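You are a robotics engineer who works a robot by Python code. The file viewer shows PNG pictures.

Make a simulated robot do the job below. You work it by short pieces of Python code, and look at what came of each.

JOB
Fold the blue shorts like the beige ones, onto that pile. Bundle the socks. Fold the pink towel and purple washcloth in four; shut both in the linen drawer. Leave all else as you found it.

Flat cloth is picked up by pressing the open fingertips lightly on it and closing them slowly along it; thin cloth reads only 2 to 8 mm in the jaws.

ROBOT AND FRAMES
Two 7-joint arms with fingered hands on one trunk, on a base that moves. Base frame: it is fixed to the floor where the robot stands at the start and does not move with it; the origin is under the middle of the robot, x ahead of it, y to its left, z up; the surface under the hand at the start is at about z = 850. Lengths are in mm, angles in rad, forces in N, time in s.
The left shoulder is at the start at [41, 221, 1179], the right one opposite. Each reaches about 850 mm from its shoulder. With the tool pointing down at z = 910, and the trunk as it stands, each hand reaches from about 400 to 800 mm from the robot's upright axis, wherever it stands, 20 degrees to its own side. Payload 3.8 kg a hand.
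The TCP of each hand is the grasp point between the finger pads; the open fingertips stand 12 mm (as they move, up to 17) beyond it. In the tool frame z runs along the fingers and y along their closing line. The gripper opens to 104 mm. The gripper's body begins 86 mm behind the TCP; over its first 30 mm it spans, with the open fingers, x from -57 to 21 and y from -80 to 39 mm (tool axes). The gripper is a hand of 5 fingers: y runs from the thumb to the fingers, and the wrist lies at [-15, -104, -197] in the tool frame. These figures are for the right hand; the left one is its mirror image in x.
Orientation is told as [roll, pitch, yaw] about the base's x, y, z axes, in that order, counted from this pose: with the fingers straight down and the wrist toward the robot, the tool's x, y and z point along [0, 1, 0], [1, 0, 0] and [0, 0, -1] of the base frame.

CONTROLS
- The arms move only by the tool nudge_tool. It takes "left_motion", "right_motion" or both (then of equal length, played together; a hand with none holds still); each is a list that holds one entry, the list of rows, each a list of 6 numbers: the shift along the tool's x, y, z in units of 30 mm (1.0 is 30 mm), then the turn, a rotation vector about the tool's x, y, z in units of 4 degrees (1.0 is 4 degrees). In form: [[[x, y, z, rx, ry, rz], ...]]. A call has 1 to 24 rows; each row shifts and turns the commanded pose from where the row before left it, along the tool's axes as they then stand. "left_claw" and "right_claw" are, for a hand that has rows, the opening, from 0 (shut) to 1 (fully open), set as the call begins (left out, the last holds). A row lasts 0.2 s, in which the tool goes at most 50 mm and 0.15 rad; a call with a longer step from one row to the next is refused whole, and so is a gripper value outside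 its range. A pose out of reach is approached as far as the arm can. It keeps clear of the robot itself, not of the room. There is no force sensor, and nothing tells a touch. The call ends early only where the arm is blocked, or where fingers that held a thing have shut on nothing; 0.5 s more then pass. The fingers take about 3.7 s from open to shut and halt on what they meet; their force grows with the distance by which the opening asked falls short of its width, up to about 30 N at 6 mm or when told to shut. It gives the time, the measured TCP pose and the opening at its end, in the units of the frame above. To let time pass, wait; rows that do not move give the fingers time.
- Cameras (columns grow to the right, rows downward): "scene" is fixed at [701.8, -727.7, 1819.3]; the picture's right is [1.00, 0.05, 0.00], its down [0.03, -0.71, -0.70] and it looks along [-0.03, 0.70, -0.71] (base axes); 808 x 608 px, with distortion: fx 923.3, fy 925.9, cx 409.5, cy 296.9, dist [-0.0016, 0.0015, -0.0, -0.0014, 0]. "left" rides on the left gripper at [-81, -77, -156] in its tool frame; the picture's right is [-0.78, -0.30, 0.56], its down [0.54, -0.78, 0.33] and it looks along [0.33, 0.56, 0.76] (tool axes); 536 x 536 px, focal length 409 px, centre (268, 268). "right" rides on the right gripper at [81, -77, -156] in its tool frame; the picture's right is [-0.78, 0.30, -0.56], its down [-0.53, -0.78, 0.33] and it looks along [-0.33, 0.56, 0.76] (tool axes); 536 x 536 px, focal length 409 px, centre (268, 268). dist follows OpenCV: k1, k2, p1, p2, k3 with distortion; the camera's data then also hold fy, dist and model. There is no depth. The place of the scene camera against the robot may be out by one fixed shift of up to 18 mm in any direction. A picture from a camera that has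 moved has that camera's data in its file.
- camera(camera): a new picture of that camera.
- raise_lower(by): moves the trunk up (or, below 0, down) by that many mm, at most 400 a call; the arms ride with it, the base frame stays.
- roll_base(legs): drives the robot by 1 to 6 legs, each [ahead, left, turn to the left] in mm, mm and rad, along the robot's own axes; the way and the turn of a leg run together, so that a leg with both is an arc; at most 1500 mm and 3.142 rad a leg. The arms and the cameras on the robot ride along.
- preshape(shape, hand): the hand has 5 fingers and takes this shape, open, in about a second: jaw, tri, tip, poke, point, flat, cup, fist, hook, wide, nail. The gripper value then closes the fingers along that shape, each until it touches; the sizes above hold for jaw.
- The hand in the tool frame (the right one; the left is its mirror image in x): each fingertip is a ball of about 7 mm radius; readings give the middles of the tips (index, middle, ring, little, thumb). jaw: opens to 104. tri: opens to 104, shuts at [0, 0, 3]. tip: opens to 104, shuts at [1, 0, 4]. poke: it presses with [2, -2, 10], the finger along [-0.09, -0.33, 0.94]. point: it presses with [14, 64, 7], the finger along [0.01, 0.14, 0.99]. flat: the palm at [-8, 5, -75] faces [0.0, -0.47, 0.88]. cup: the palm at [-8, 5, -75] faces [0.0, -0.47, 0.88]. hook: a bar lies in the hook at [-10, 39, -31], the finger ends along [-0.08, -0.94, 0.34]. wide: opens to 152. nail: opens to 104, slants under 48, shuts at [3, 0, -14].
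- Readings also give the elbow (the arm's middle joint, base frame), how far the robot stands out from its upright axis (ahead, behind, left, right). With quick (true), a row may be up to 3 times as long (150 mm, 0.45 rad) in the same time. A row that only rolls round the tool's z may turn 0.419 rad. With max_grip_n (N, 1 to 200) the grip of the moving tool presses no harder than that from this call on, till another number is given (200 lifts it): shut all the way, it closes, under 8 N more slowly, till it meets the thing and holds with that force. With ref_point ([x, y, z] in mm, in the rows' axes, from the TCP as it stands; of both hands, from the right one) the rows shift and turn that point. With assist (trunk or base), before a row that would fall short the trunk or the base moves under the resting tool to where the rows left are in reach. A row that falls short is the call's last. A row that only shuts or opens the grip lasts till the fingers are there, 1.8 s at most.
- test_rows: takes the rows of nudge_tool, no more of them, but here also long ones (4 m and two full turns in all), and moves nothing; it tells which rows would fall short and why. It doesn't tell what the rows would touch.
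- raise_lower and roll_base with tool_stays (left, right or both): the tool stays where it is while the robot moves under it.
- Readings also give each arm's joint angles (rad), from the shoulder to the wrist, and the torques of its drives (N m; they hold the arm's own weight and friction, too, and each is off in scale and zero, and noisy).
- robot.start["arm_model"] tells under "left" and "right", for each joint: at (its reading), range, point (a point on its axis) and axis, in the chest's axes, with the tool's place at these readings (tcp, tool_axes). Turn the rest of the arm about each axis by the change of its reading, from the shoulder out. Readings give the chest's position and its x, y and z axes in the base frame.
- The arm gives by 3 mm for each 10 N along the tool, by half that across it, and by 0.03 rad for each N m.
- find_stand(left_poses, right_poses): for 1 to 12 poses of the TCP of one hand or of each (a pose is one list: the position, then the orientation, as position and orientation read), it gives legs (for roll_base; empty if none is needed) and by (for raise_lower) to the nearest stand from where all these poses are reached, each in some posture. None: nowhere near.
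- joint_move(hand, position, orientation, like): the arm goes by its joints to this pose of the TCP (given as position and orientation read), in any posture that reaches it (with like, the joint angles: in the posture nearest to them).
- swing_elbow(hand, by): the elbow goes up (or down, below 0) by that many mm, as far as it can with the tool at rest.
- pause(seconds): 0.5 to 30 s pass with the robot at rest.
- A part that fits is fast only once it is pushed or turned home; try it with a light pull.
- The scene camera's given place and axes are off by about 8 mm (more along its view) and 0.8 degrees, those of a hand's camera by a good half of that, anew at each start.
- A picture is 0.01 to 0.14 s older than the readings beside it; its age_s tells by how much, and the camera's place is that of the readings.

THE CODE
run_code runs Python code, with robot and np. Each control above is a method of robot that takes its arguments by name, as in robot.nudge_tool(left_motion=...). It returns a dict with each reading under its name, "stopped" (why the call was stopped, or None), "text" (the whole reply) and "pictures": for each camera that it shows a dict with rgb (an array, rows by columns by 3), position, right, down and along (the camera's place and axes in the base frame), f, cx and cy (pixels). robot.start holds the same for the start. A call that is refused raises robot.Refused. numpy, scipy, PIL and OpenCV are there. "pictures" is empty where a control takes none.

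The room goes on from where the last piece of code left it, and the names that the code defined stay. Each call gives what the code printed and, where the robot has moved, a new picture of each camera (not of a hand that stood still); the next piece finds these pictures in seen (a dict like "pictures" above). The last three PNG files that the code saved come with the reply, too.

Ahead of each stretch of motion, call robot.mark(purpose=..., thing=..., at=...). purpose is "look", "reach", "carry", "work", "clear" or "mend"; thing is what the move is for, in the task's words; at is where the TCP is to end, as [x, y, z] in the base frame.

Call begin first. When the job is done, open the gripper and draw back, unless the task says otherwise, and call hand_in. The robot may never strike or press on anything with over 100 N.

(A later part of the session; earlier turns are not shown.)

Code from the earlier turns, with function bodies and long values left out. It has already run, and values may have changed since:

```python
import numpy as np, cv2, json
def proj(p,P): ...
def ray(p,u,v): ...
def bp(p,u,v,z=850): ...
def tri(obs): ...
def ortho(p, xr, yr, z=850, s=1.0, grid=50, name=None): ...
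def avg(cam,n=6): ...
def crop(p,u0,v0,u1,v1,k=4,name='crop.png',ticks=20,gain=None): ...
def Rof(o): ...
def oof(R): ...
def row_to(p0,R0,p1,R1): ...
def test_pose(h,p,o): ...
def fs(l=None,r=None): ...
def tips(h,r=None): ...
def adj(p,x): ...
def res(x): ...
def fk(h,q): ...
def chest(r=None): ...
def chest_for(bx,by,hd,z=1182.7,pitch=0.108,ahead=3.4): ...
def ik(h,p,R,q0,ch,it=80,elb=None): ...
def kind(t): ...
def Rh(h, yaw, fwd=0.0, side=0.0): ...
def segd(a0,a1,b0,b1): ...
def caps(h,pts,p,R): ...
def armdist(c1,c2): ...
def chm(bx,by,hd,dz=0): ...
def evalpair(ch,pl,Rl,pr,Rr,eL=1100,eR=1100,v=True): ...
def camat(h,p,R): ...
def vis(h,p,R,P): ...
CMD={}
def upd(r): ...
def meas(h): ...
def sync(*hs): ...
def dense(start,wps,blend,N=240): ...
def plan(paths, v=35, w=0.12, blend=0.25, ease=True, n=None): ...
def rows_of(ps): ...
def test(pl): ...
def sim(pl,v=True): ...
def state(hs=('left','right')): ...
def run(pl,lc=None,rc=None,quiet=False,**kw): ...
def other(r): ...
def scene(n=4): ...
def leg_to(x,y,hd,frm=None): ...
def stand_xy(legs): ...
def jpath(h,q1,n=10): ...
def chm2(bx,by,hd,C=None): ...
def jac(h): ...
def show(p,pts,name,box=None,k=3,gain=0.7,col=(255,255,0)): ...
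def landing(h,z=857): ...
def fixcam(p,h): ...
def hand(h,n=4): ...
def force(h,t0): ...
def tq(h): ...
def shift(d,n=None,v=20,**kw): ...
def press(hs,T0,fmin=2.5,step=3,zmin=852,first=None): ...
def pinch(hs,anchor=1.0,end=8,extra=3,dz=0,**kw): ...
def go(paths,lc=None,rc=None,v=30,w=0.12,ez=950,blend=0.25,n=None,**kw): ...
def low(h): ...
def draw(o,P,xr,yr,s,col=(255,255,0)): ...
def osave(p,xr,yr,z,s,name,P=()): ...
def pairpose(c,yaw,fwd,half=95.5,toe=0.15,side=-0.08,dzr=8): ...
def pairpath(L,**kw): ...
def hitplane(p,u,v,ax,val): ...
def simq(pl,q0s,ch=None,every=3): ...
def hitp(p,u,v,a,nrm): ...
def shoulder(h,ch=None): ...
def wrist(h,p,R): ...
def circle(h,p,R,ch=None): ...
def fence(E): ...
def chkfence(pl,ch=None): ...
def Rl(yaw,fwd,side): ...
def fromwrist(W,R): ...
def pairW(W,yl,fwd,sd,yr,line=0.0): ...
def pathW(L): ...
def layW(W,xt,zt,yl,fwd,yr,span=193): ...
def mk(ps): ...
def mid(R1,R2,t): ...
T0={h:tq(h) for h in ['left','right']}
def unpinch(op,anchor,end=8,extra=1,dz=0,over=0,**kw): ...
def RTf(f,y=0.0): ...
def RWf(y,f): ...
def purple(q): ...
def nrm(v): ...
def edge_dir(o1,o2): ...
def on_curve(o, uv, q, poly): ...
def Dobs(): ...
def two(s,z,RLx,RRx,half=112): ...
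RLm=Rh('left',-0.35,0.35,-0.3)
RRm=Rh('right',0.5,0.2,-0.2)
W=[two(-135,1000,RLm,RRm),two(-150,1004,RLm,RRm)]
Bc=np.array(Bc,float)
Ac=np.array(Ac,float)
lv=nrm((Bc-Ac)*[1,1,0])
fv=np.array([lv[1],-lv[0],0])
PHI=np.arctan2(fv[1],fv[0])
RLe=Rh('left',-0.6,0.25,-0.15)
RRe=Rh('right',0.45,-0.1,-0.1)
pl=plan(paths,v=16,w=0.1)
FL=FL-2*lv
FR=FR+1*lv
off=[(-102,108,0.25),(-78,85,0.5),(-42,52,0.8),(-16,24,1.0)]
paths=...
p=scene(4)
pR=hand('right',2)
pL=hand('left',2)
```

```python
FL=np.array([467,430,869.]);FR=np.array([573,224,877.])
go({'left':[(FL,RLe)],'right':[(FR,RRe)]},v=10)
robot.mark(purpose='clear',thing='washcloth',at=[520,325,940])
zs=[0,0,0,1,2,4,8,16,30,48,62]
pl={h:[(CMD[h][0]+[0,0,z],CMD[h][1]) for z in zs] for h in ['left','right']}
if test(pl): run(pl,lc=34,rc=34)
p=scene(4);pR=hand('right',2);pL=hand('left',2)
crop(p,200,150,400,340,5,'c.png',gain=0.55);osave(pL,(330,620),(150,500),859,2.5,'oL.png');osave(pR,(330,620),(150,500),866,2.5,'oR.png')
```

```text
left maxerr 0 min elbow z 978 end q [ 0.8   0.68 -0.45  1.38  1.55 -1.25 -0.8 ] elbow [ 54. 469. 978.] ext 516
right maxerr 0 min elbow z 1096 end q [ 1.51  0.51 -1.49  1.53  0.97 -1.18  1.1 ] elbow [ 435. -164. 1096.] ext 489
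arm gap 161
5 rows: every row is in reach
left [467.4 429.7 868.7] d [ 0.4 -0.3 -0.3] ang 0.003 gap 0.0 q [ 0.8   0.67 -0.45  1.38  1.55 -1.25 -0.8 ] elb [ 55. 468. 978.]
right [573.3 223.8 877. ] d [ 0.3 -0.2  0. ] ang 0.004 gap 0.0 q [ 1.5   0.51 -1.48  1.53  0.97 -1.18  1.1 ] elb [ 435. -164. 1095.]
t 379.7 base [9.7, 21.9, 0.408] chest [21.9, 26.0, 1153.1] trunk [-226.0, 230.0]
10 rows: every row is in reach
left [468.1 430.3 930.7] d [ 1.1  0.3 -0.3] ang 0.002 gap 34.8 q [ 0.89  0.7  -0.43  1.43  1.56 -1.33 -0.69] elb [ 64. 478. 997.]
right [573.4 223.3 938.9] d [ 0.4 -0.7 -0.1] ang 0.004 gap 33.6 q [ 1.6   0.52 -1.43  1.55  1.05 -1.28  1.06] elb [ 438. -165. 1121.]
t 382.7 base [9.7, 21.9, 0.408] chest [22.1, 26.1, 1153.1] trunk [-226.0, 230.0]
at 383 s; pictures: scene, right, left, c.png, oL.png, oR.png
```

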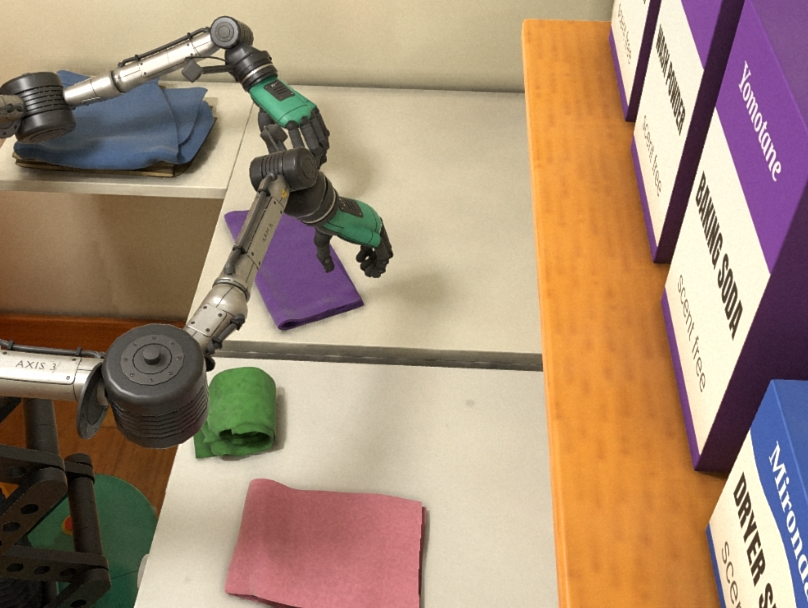

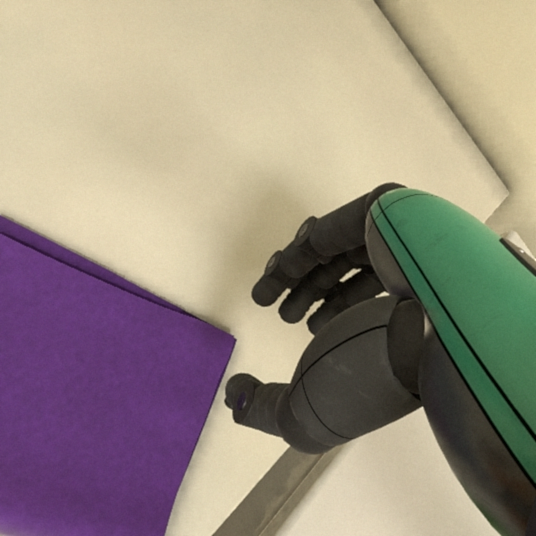

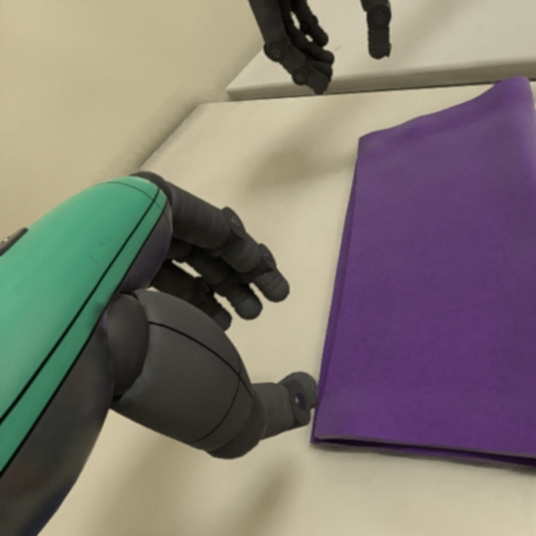

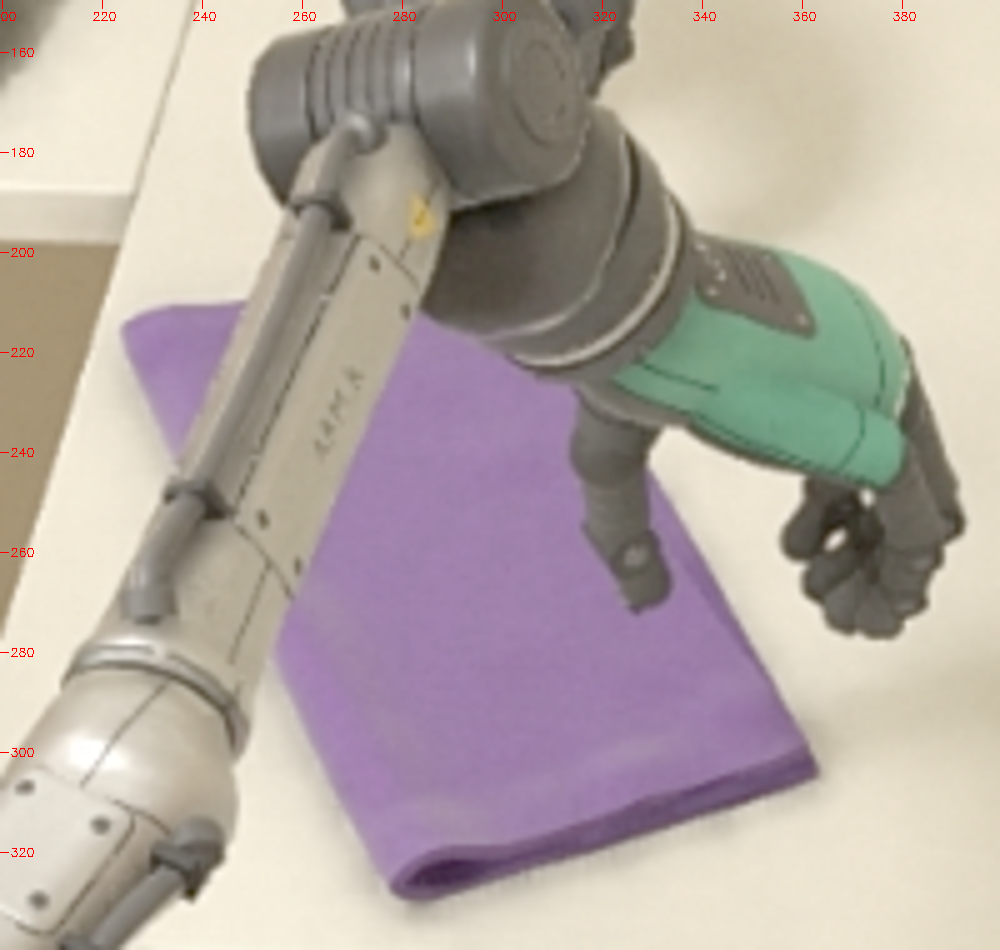

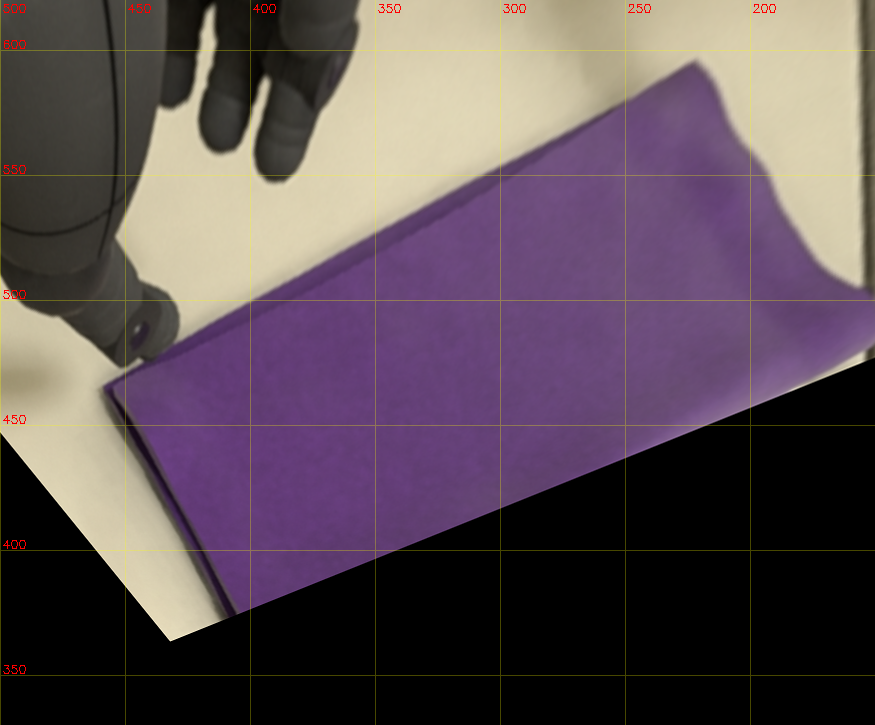

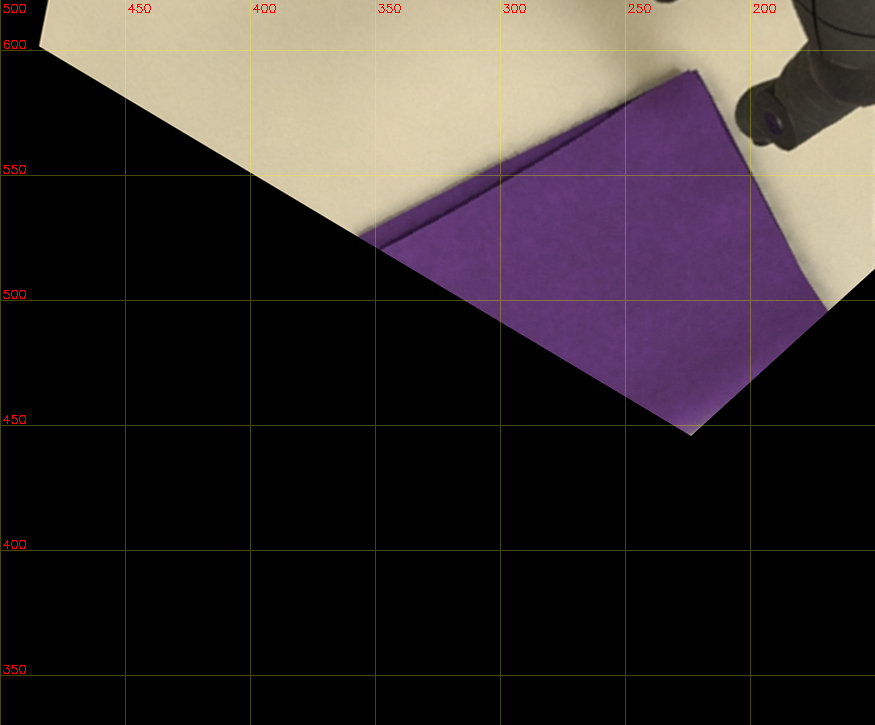

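```python
print(bp(p,278,326.5,859),bp(p,224,215,864),bp(p,363,303.5,855))
cs=np.array([[466,457],[595,222]]+[list(np.array(bp(p,278,326.5,859))[:2]+[-1,6]),list(np.array(bp(p,224,215,864))[:2]+[-4,7])],float);print(cs,cs.mean(0))
cen=cs.mean(0);YW=-1.07
RM=Rh('left',YW,0.0,-0.03);PM=np.array([*cen,0])-4*RM[:,0]*[1,1,0]
RP=Rh('right',0.6,0.4,-0.1)
robot.mark(purpose='reach',thing='washcloth middle',at=[round(PM[0]),round(PM[1]),862])
pl=plan({'left':[(np.array([468,415,945.]),mid(CMD['left'][1],RM,0.25)),(np.array([472,345,935.]),mid(CMD['left'][1],RM,0.8)),(PM+[0,0,895],RM)],
 'right':[(np.array([560,130,990.]),mid(CMD['right'][1],RP,0.4)),(np.array([540,50,1040.]),mid(CMD['right'][1],RP,0.8)),(np.array([530,20,1060.]),RP)]},v=26,w=0.1)
r=simq(pl,{});chkfence(pl);test(pl)
```

```text
[479.9 162.  859. ] [359.1 391.9 864. ] [596.  217.7 855. ]
[[466.  457. ]
 [595.  222. ]
 [478.9 168. ]
 [355.1 398.9]] [473.75  311.475]
left 0 [467. 430. 931.] e0 [ 0.89  0.7  -0.43  1.44  1.56 -1.33 -0.68] elb [ 62. 479. 996.] ext 506
left 3 [468. 422. 938.] e0 [ 0.93  0.68 -0.46  1.43  1.55 -1.38 -0.7 ] elb [  72.  478. 1002.] ext 507
left 6 [469. 399. 943.] e0 [ 1.    0.64 -0.52  1.43  1.53 -1.44 -0.73] elb [  89.  474. 1009.] ext 507
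left 9 [472. 347. 933.] e0 [ 1.06  0.56 -0.63  1.46  1.47 -1.51 -0.77] elb [ 116.  460. 1011.] ext 503
left 12 [470. 310. 895.] e0 [ 1.04  0.5  -0.72  1.47  1.41 -1.5  -0.81] elb [124. 446. 999.] ext 500
right 0 [573. 224. 939.] e0 [ 1.59  0.52 -1.43  1.55  1.05 -1.28  1.07] elb [ 438. -164. 1121.] ext 484
right 3 [566. 175. 965.] e0 [ 1.6   0.73 -1.41  1.82  1.   -1.25  1.09] elb [ 431. -228. 1127.] ext 429
right 6 [ 556.  113. 1001.] e0 [ 1.61  1.02 -1.36  2.1   0.97 -1.18  1.07] elb [ 401. -306. 1135.] ext 362
right 9 [ 541.   53. 1038.] e0 [ 1.61  1.33 -1.3   2.32  0.98 -1.03  1.01] elb [ 346. -376. 1145.] ext 303
right 12 [ 530.   20. 1060.] e0 [ 1.61  1.54 -1.28  2.43  1.   -0.88  0.95] elb [ 298. -413. 1152.] ext 272
gap 162
[(251, 505), (253, 506), (256, 506), (260, 507), (264, 508), (268, 508), (277, 506), (288, 505), (299, 503), (310, 502), (319, 501), (325, 500), (328, 500)]
12 rows: every row is in reach
at 383 s; pictures: scene
```

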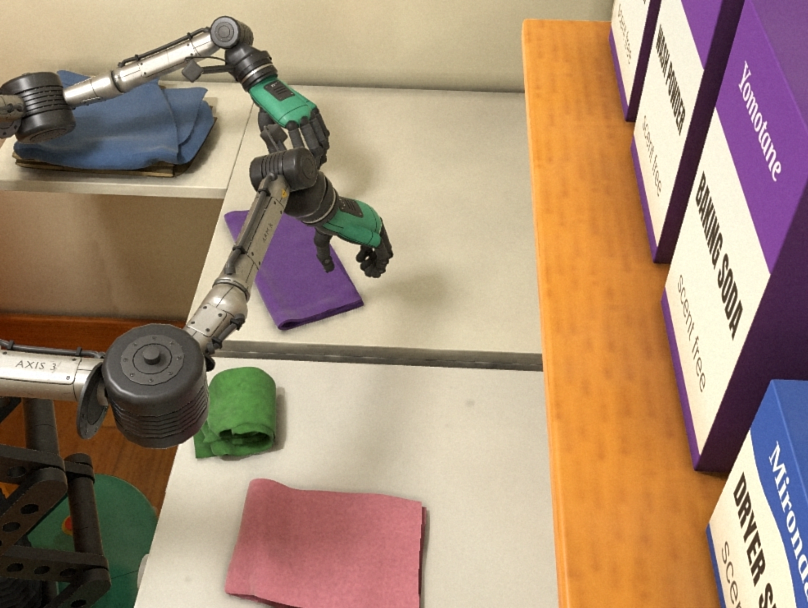

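```python
RP=Rh('right',0.6,0.25,-0.1)
go({'left':[(np.array([468,415,945.]),mid(CMD['left'][1],RM,0.25)),(np.array([472,345,935.]),mid(CMD['left'][1],RM,0.8)),(PM+[0,0,890],RM)],
 'right':[(np.array([580,140,975.]),mid(CMD['right'][1],RP,0.4)),(np.array([590,60,1005.]),mid(CMD['right'][1],RP,0.8)),(np.array([595,35,1015.]),RP)]},v=24,w=0.1,lc=72)
p=scene(4);pL=hand('left',4)
osave(p,(330,620),(140,500),860,2.5,'o.png',landing('left',860));osave(pL,(330,620),(140,500),860,2.5,'oL.png',landing('left',860));print(tips('left').round())
```

```text
left maxerr 0 min elbow z 996 end q [ 1.03  0.5  -0.72  1.47  1.4  -1.49 -0.81] elbow [123. 445. 998.] ext 501
right maxerr 0 min elbow z 1121 end q [ 1.57  1.31 -1.32  2.12  1.09 -0.92  0.78] elbow [ 349. -373. 1140.] ext 356
arm gap 162
12 rows: every row is in reach
left [471.  309.7 888.5] d [ 0.8  0.1 -1.5] ang 0.004 gap 70.9 q [ 1.03  0.51 -0.73  1.47  1.41 -1.48 -0.82] elb [123. 447. 999.]
right [ 594.9   34.3 1014.6] d [-0.1 -0.7 -0.4] ang 0.003 gap 33.6 q [ 1.54  1.31 -1.29  2.12  1.09 -0.92  0.78] elb [ 349. -373. 1138.]
t 385.7 base [9.7, 21.9, 0.408] chest [22.1, 26.2, 1153.2] trunk [-226.0, 230.0]
[[487. 269. 885.]
 [501. 277. 884.]
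 [516. 286. 887.]
 [531. 290. 901.]
 [450. 348. 886.]]
at 386 s; pictures: scene, right, left, o.png, oL.png
```

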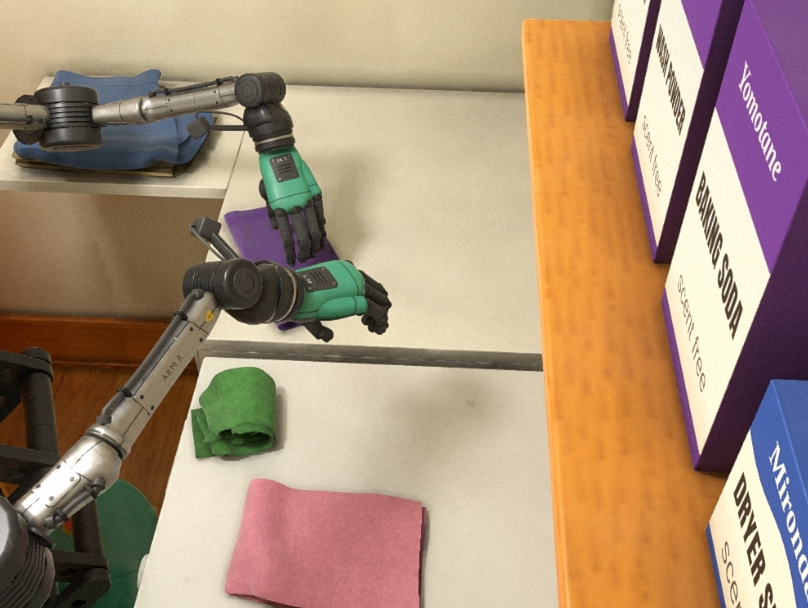

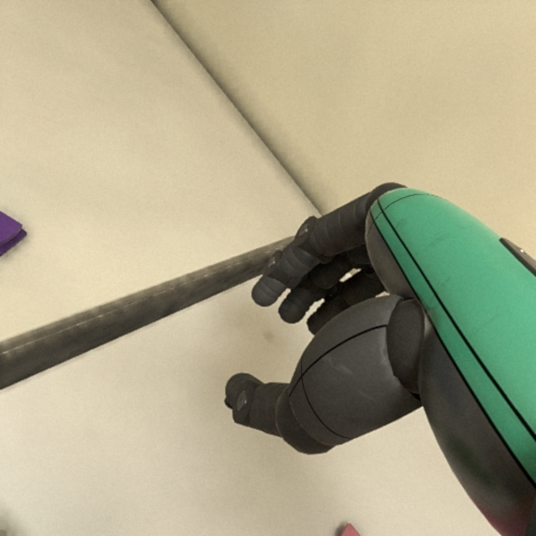

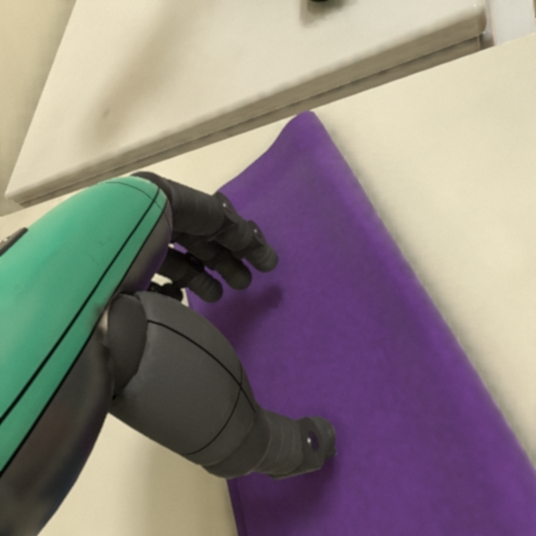

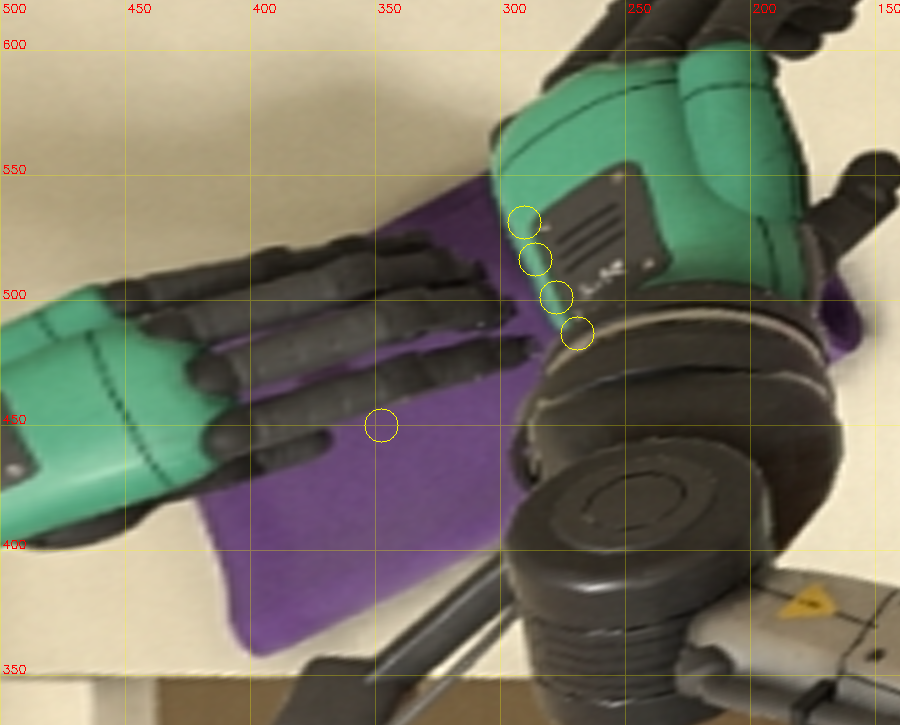

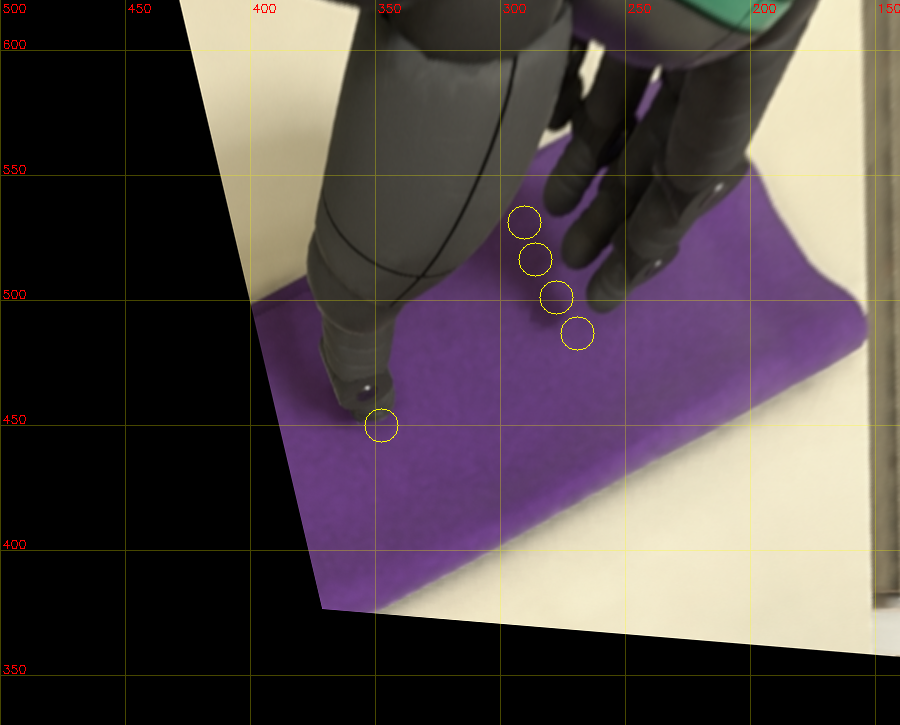

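```python
shift({'left':[1.2,-2.2,-16]},n=2,quiet=True)
T0['left']=tq('left')
press(['left'],T0,fmin=4.5,step=2.5,zmin=852,first=8)
pinch(['left'],anchor=0,end=10)
print(tips('left').round())
p=scene();crop(p,200,150,400,340,5,'c.png',gain=0.55)
```

```text
left z 866.0 F [-2.3  1.   1.4] dz -0.5 [3.8 3.9 2.2]
left z 863.5 F [-1.5  1.   3.2] dz 0.2 [3.8 3.9 2.2]
left z 861.0 F [-1.   1.   5.3] dz 2.0 [3.8 3.9 2.2]
left [472.9 306.6 863.8] d [ 1.5 -0.8  2.8] ang 0.007 gap 5.5 q [ 1.    0.5  -0.74  1.44  1.39 -1.44 -0.85] elb [120. 442. 990.]
t 394.5 base [9.7, 21.9, 0.408] chest [21.4, 25.5, 1153.2] trunk [-226.0, 230.0]
[[468. 301. 860.]
 [484. 309. 859.]
 [498. 320. 863.]
 [532. 290. 876.]
 [463. 325. 861.]]
at 395 s; pictures: scene, left, c.png
```

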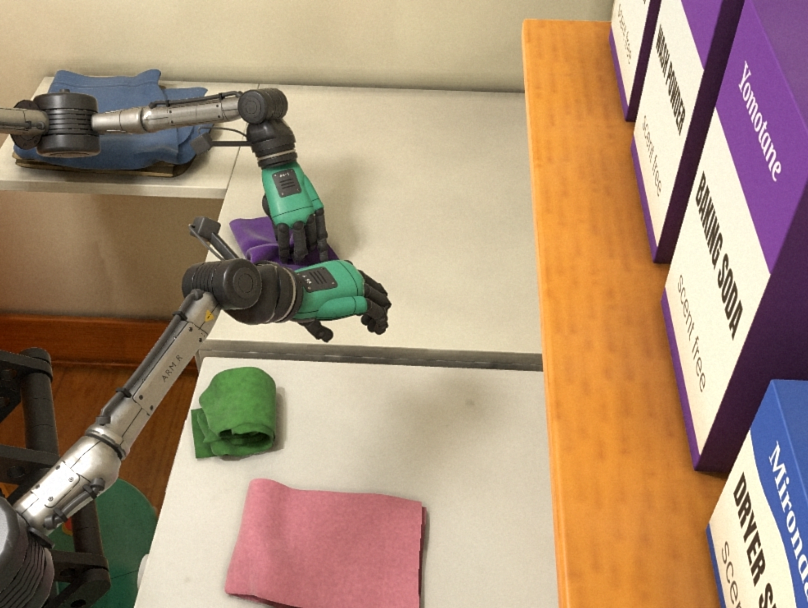

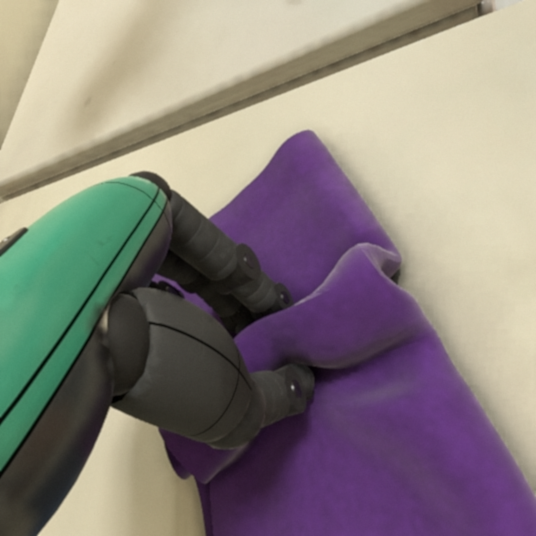

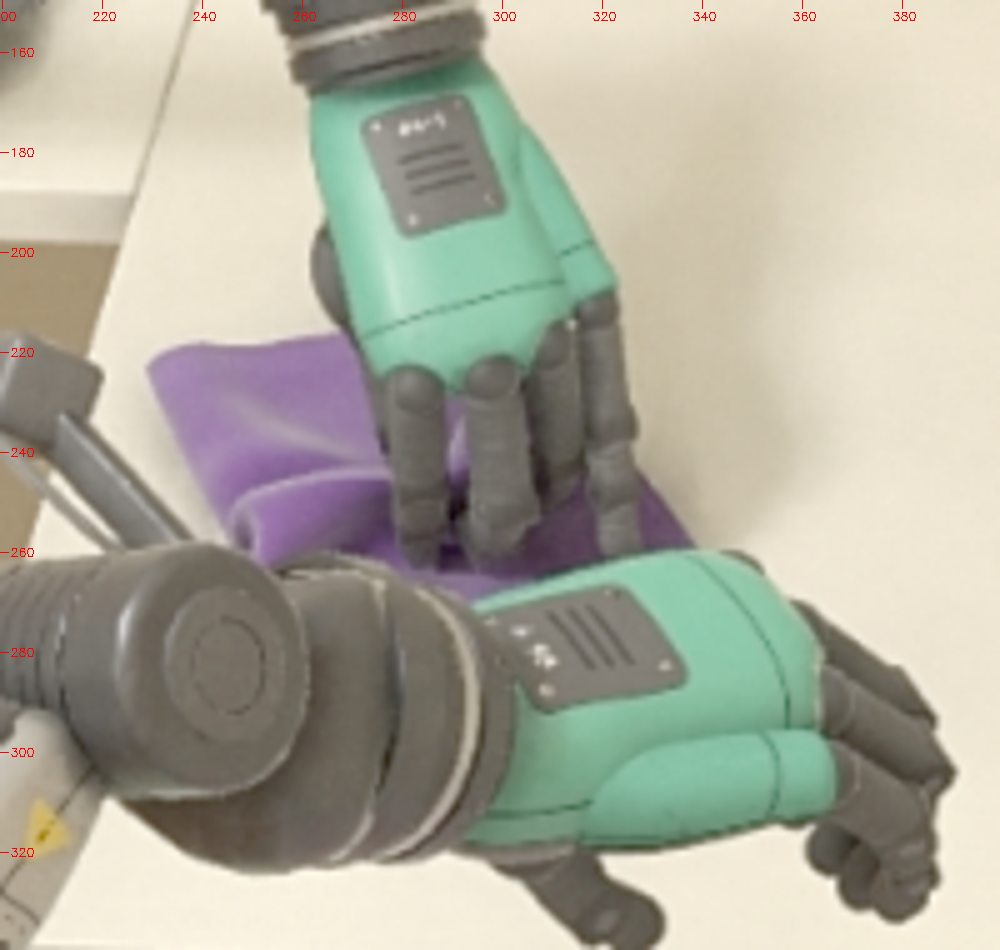

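```python
robot.mark(purpose='work',thing='washcloth, fold in four',at=[510,300,885])
P0=CMD['left'][0]
def RLf(y,f): return Rh('left',y,f,-0.03)
pl=plan({'left':[(P0+[0,0,40],RM),(P0+[20,0,125],RLf(-0.95,0.03)),(np.array([580,315,1005.]),RLf(-0.3,0.15)),(np.array([650,322,998.]),RLf(0.15,0.25))]},v=24,w=0.12)
pl['right']=[CMD['right']]*len(pl['left']);sim(pl);del pl['right']
if test(pl): run(pl)
p=scene(2);crop(p,280,100,480,300,5,'c.png',gain=0.55)
```

```text
left maxerr 0 min elbow z 990 end q [ 1.28  0.24 -0.82  1.27  0.56 -1.17  0.48] elbow [ 200.  395. 1047.] ext 535
right maxerr 0 min elbow z 1138 end q [ 1.54  1.31 -1.29  2.12  1.09 -0.92  0.78] elbow [ 350. -372. 1138.] ext 357
arm gap 160
17 rows: every row is in reach
left [650.8 321.6 997.3] d [ 0.8 -0.4 -0.7] ang 0.005 gap 3.7 q [ 1.27  0.23 -0.81  1.28  0.55 -1.17  0.48] elb [ 200.  395. 1044.]
t 398.6 base [9.7, 21.9, 0.408] chest [22.3, 25.8, 1153.1] trunk [-226.0, 230.0]
at 399 s; pictures: scene, left, c.png
```

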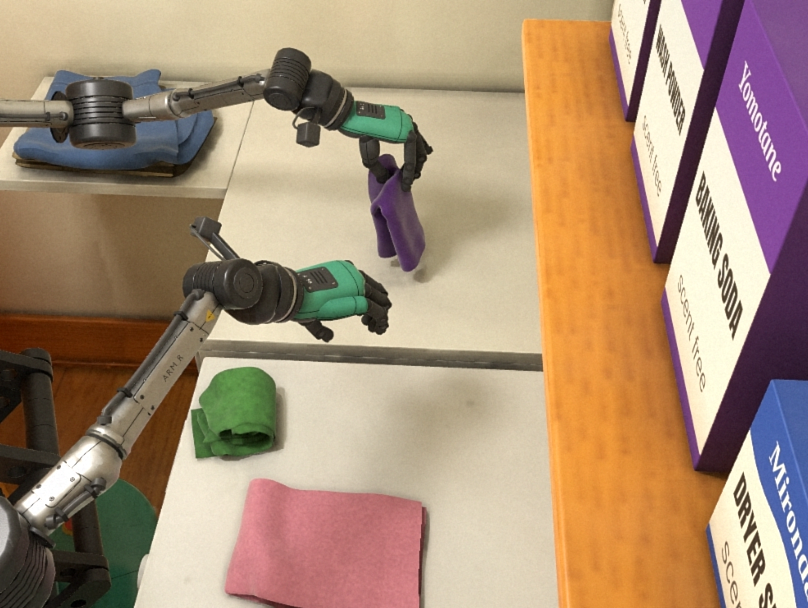

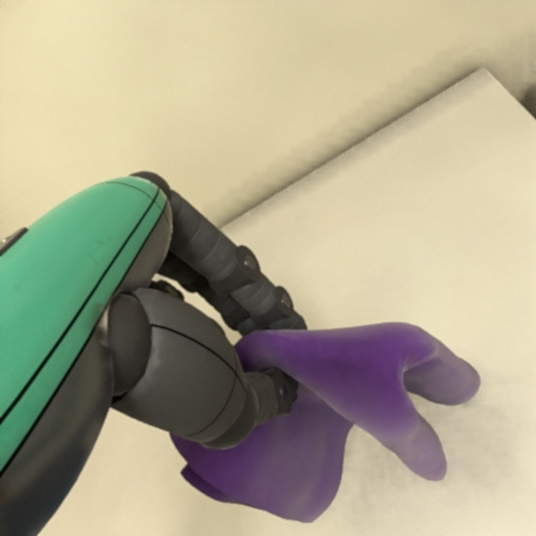

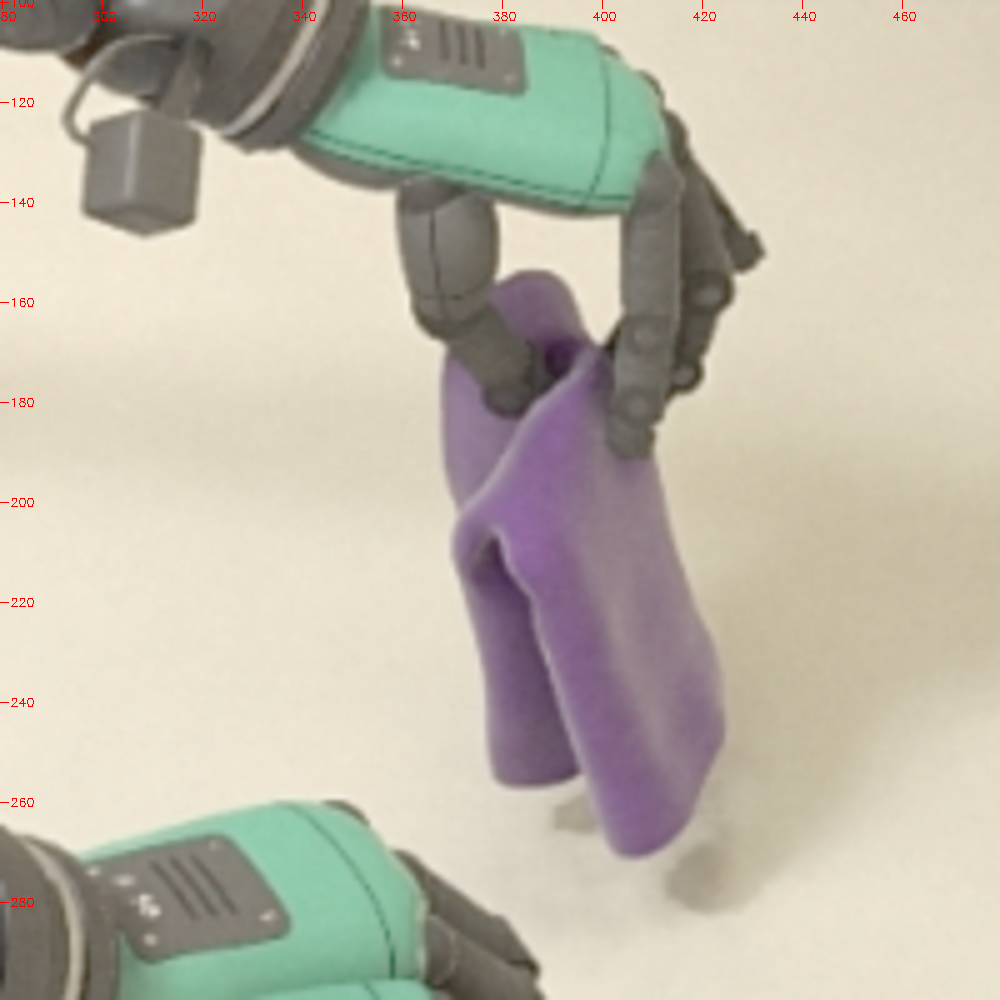

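```python
f2v=np.array([np.cos(0.15),np.sin(0.15),0]);O2=np.array([650,322,0.])
W=[(5,980,0.5),(-25,962,0.58),(-75,935,0.66),(-120,905,0.72),(-145,886,0.75)]
go({'left':[(O2+s*f2v+[0,0,z],RLf(0.15,f)) for s,z,f in W]},v=16,w=0.08,ez=930)
print(tips('left').round())
p=scene(2);crop(p,230,160,430,340,5,'c.png',gain=0.55)
```

```text
left maxerr 0 min elbow z 911 end q [ 0.42  0.6  -0.73  2.03 -0.35 -0.7   1.01] elbow [ -5. 417. 911.] ext 379
ELBOW LOW, not run left
[[ 653.  315.  994.]
 [ 656.  332.  993.]
 [ 649.  350.  995.]
 [ 682.  370. 1019.]
 [ 632.  325.  990.]]
at 399 s; pictures: c.png
```

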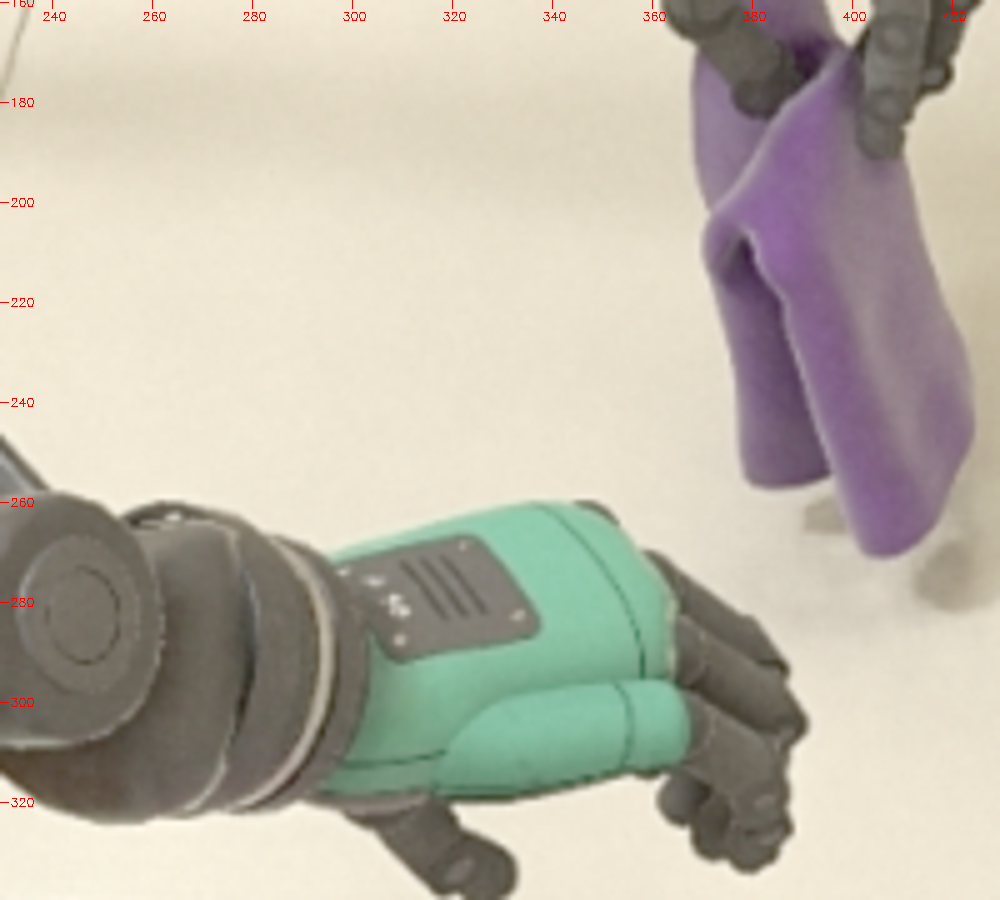

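```python
c=CMD['left'];other(robot.swing_elbow(hand='left',by=100));CMD['left']=c
go({'left':[(O2+s*f2v+[0,0,z],RLf(0.15,f)) for s,z,f in W]},v=16,w=0.08,ez=985)
print(tips('left').round())
p=scene(2);crop(p,230,160,430,340,5,'c.png',gain=0.55)
```

```text
left [651.5 321.8 996.9] d [0. 0. 0.] ang 0.000 gap 3.7 q [ 1.68  0.41 -1.49  1.27  0.96 -0.9   0.8 ] elb [ 192.  437. 1143.]
right [ 595.3   34.  1015.1] d [0. 0. 0.] ang 0.000 gap 33.6 q [ 1.54  1.31 -1.29  2.12  1.09 -0.92  0.78] elb [ 349. -373. 1139.]
t 400.4 base [9.7, 21.9, 0.408] chest [21.9, 25.7, 1153.9] trunk [-226.0, 230.0]
left maxerr 0 min elbow z 1029 end q [ 1.1   0.86 -1.5   2.03 -0.44 -0.9   1.67] elbow [  52.  500. 1029.] ext 379
16 rows: every row is in reach
left [507.1 300.3 884.8] d [ 0.5 -0.  -1.2] ang 0.004 gap 3.7 q [ 1.1   0.86 -1.49  2.03 -0.44 -0.9   1.67] elb [  51.  500. 1027.]
t 404.0 base [9.7, 21.9, 0.408] chest [22.3, 26.1, 1152.7] trunk [-226.0, 230.0]
[[512. 294. 884.]
 [515. 311. 884.]
 [505. 328. 884.]
 [524. 347. 922.]
 [495. 303. 871.]]
at 404 s; pictures: scene, left, c.png
```

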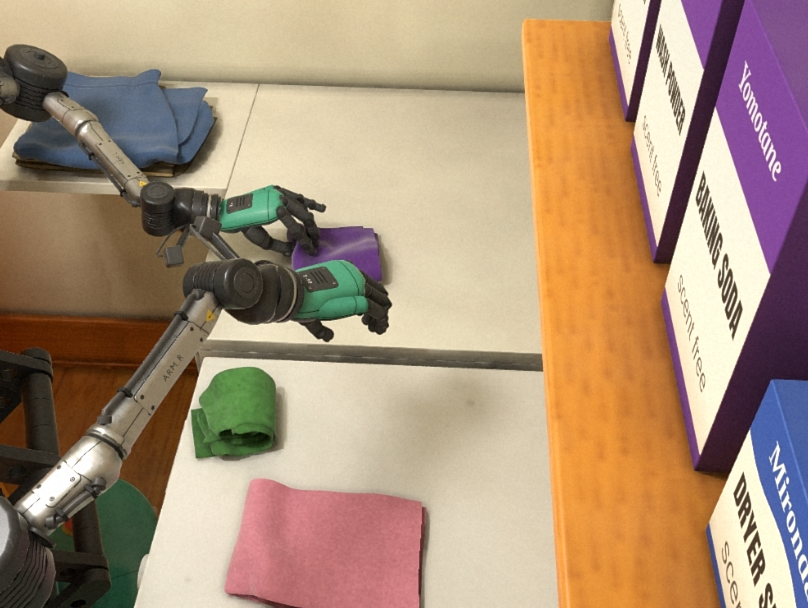

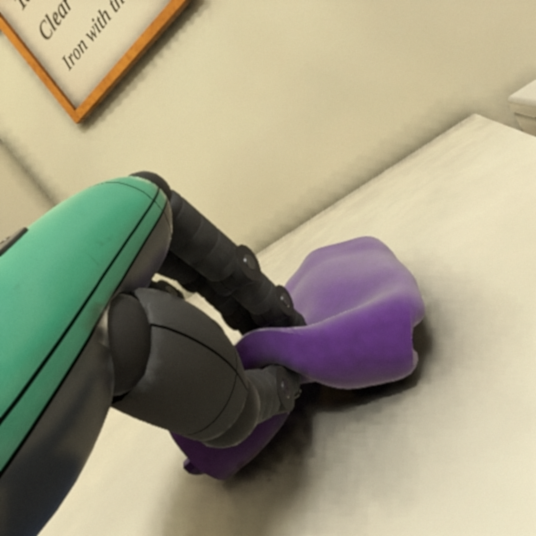

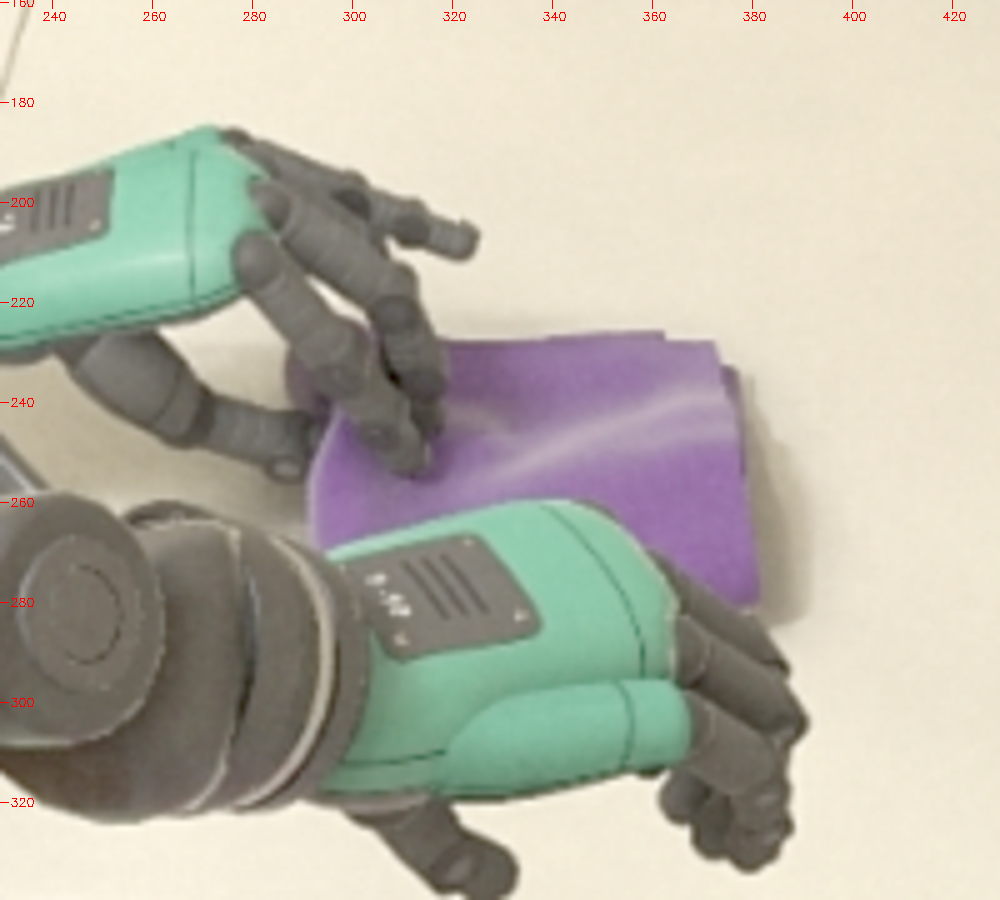

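```python
robot.mark(purpose='clear',thing='washcloth',at=[450,292,965])
Pa,Ra=CMD['left']
ds=[(0,0),(0,1),(0,2),(0,3),(-1,4),(-3,6),(-7,9),(-14,16),(-24,28),(-36,46),(-48,66),(-55,78)]
pl={'left':[(Pa+s*f2v+[0,0,z],Ra) for s,z in ds]}
sim(pl)
if test(pl): run(pl,lc=48)
p=scene(4);crop(p,250,180,430,320,6,'c.png',gain=0.55)
pL=hand('left',4);crop(pL,250,200,536,500,3,'c2.png',gain=0.55)
```

```text
left maxerr 0 min elbow z 1027 end q [ 1.19  1.03 -1.45  2.35 -0.24 -1.03  1.54] elbow [  18.  522. 1064.] ext 295
11 rows: every row is in reach
left [453.2 291.9 962.8] d [ 1.  -0.2 -1.2] ang 0.004 gap 48.0 q [ 1.19  1.03 -1.45  2.35 -0.25 -1.03  1.55] elb [  18.  522. 1063.]
t 407.5 base [9.7, 21.9, 0.408] chest [22.1, 25.9, 1153.4] trunk [-226.0, 230.0]
at 408 s; pictures: scene, left, c.png, c2.png
```

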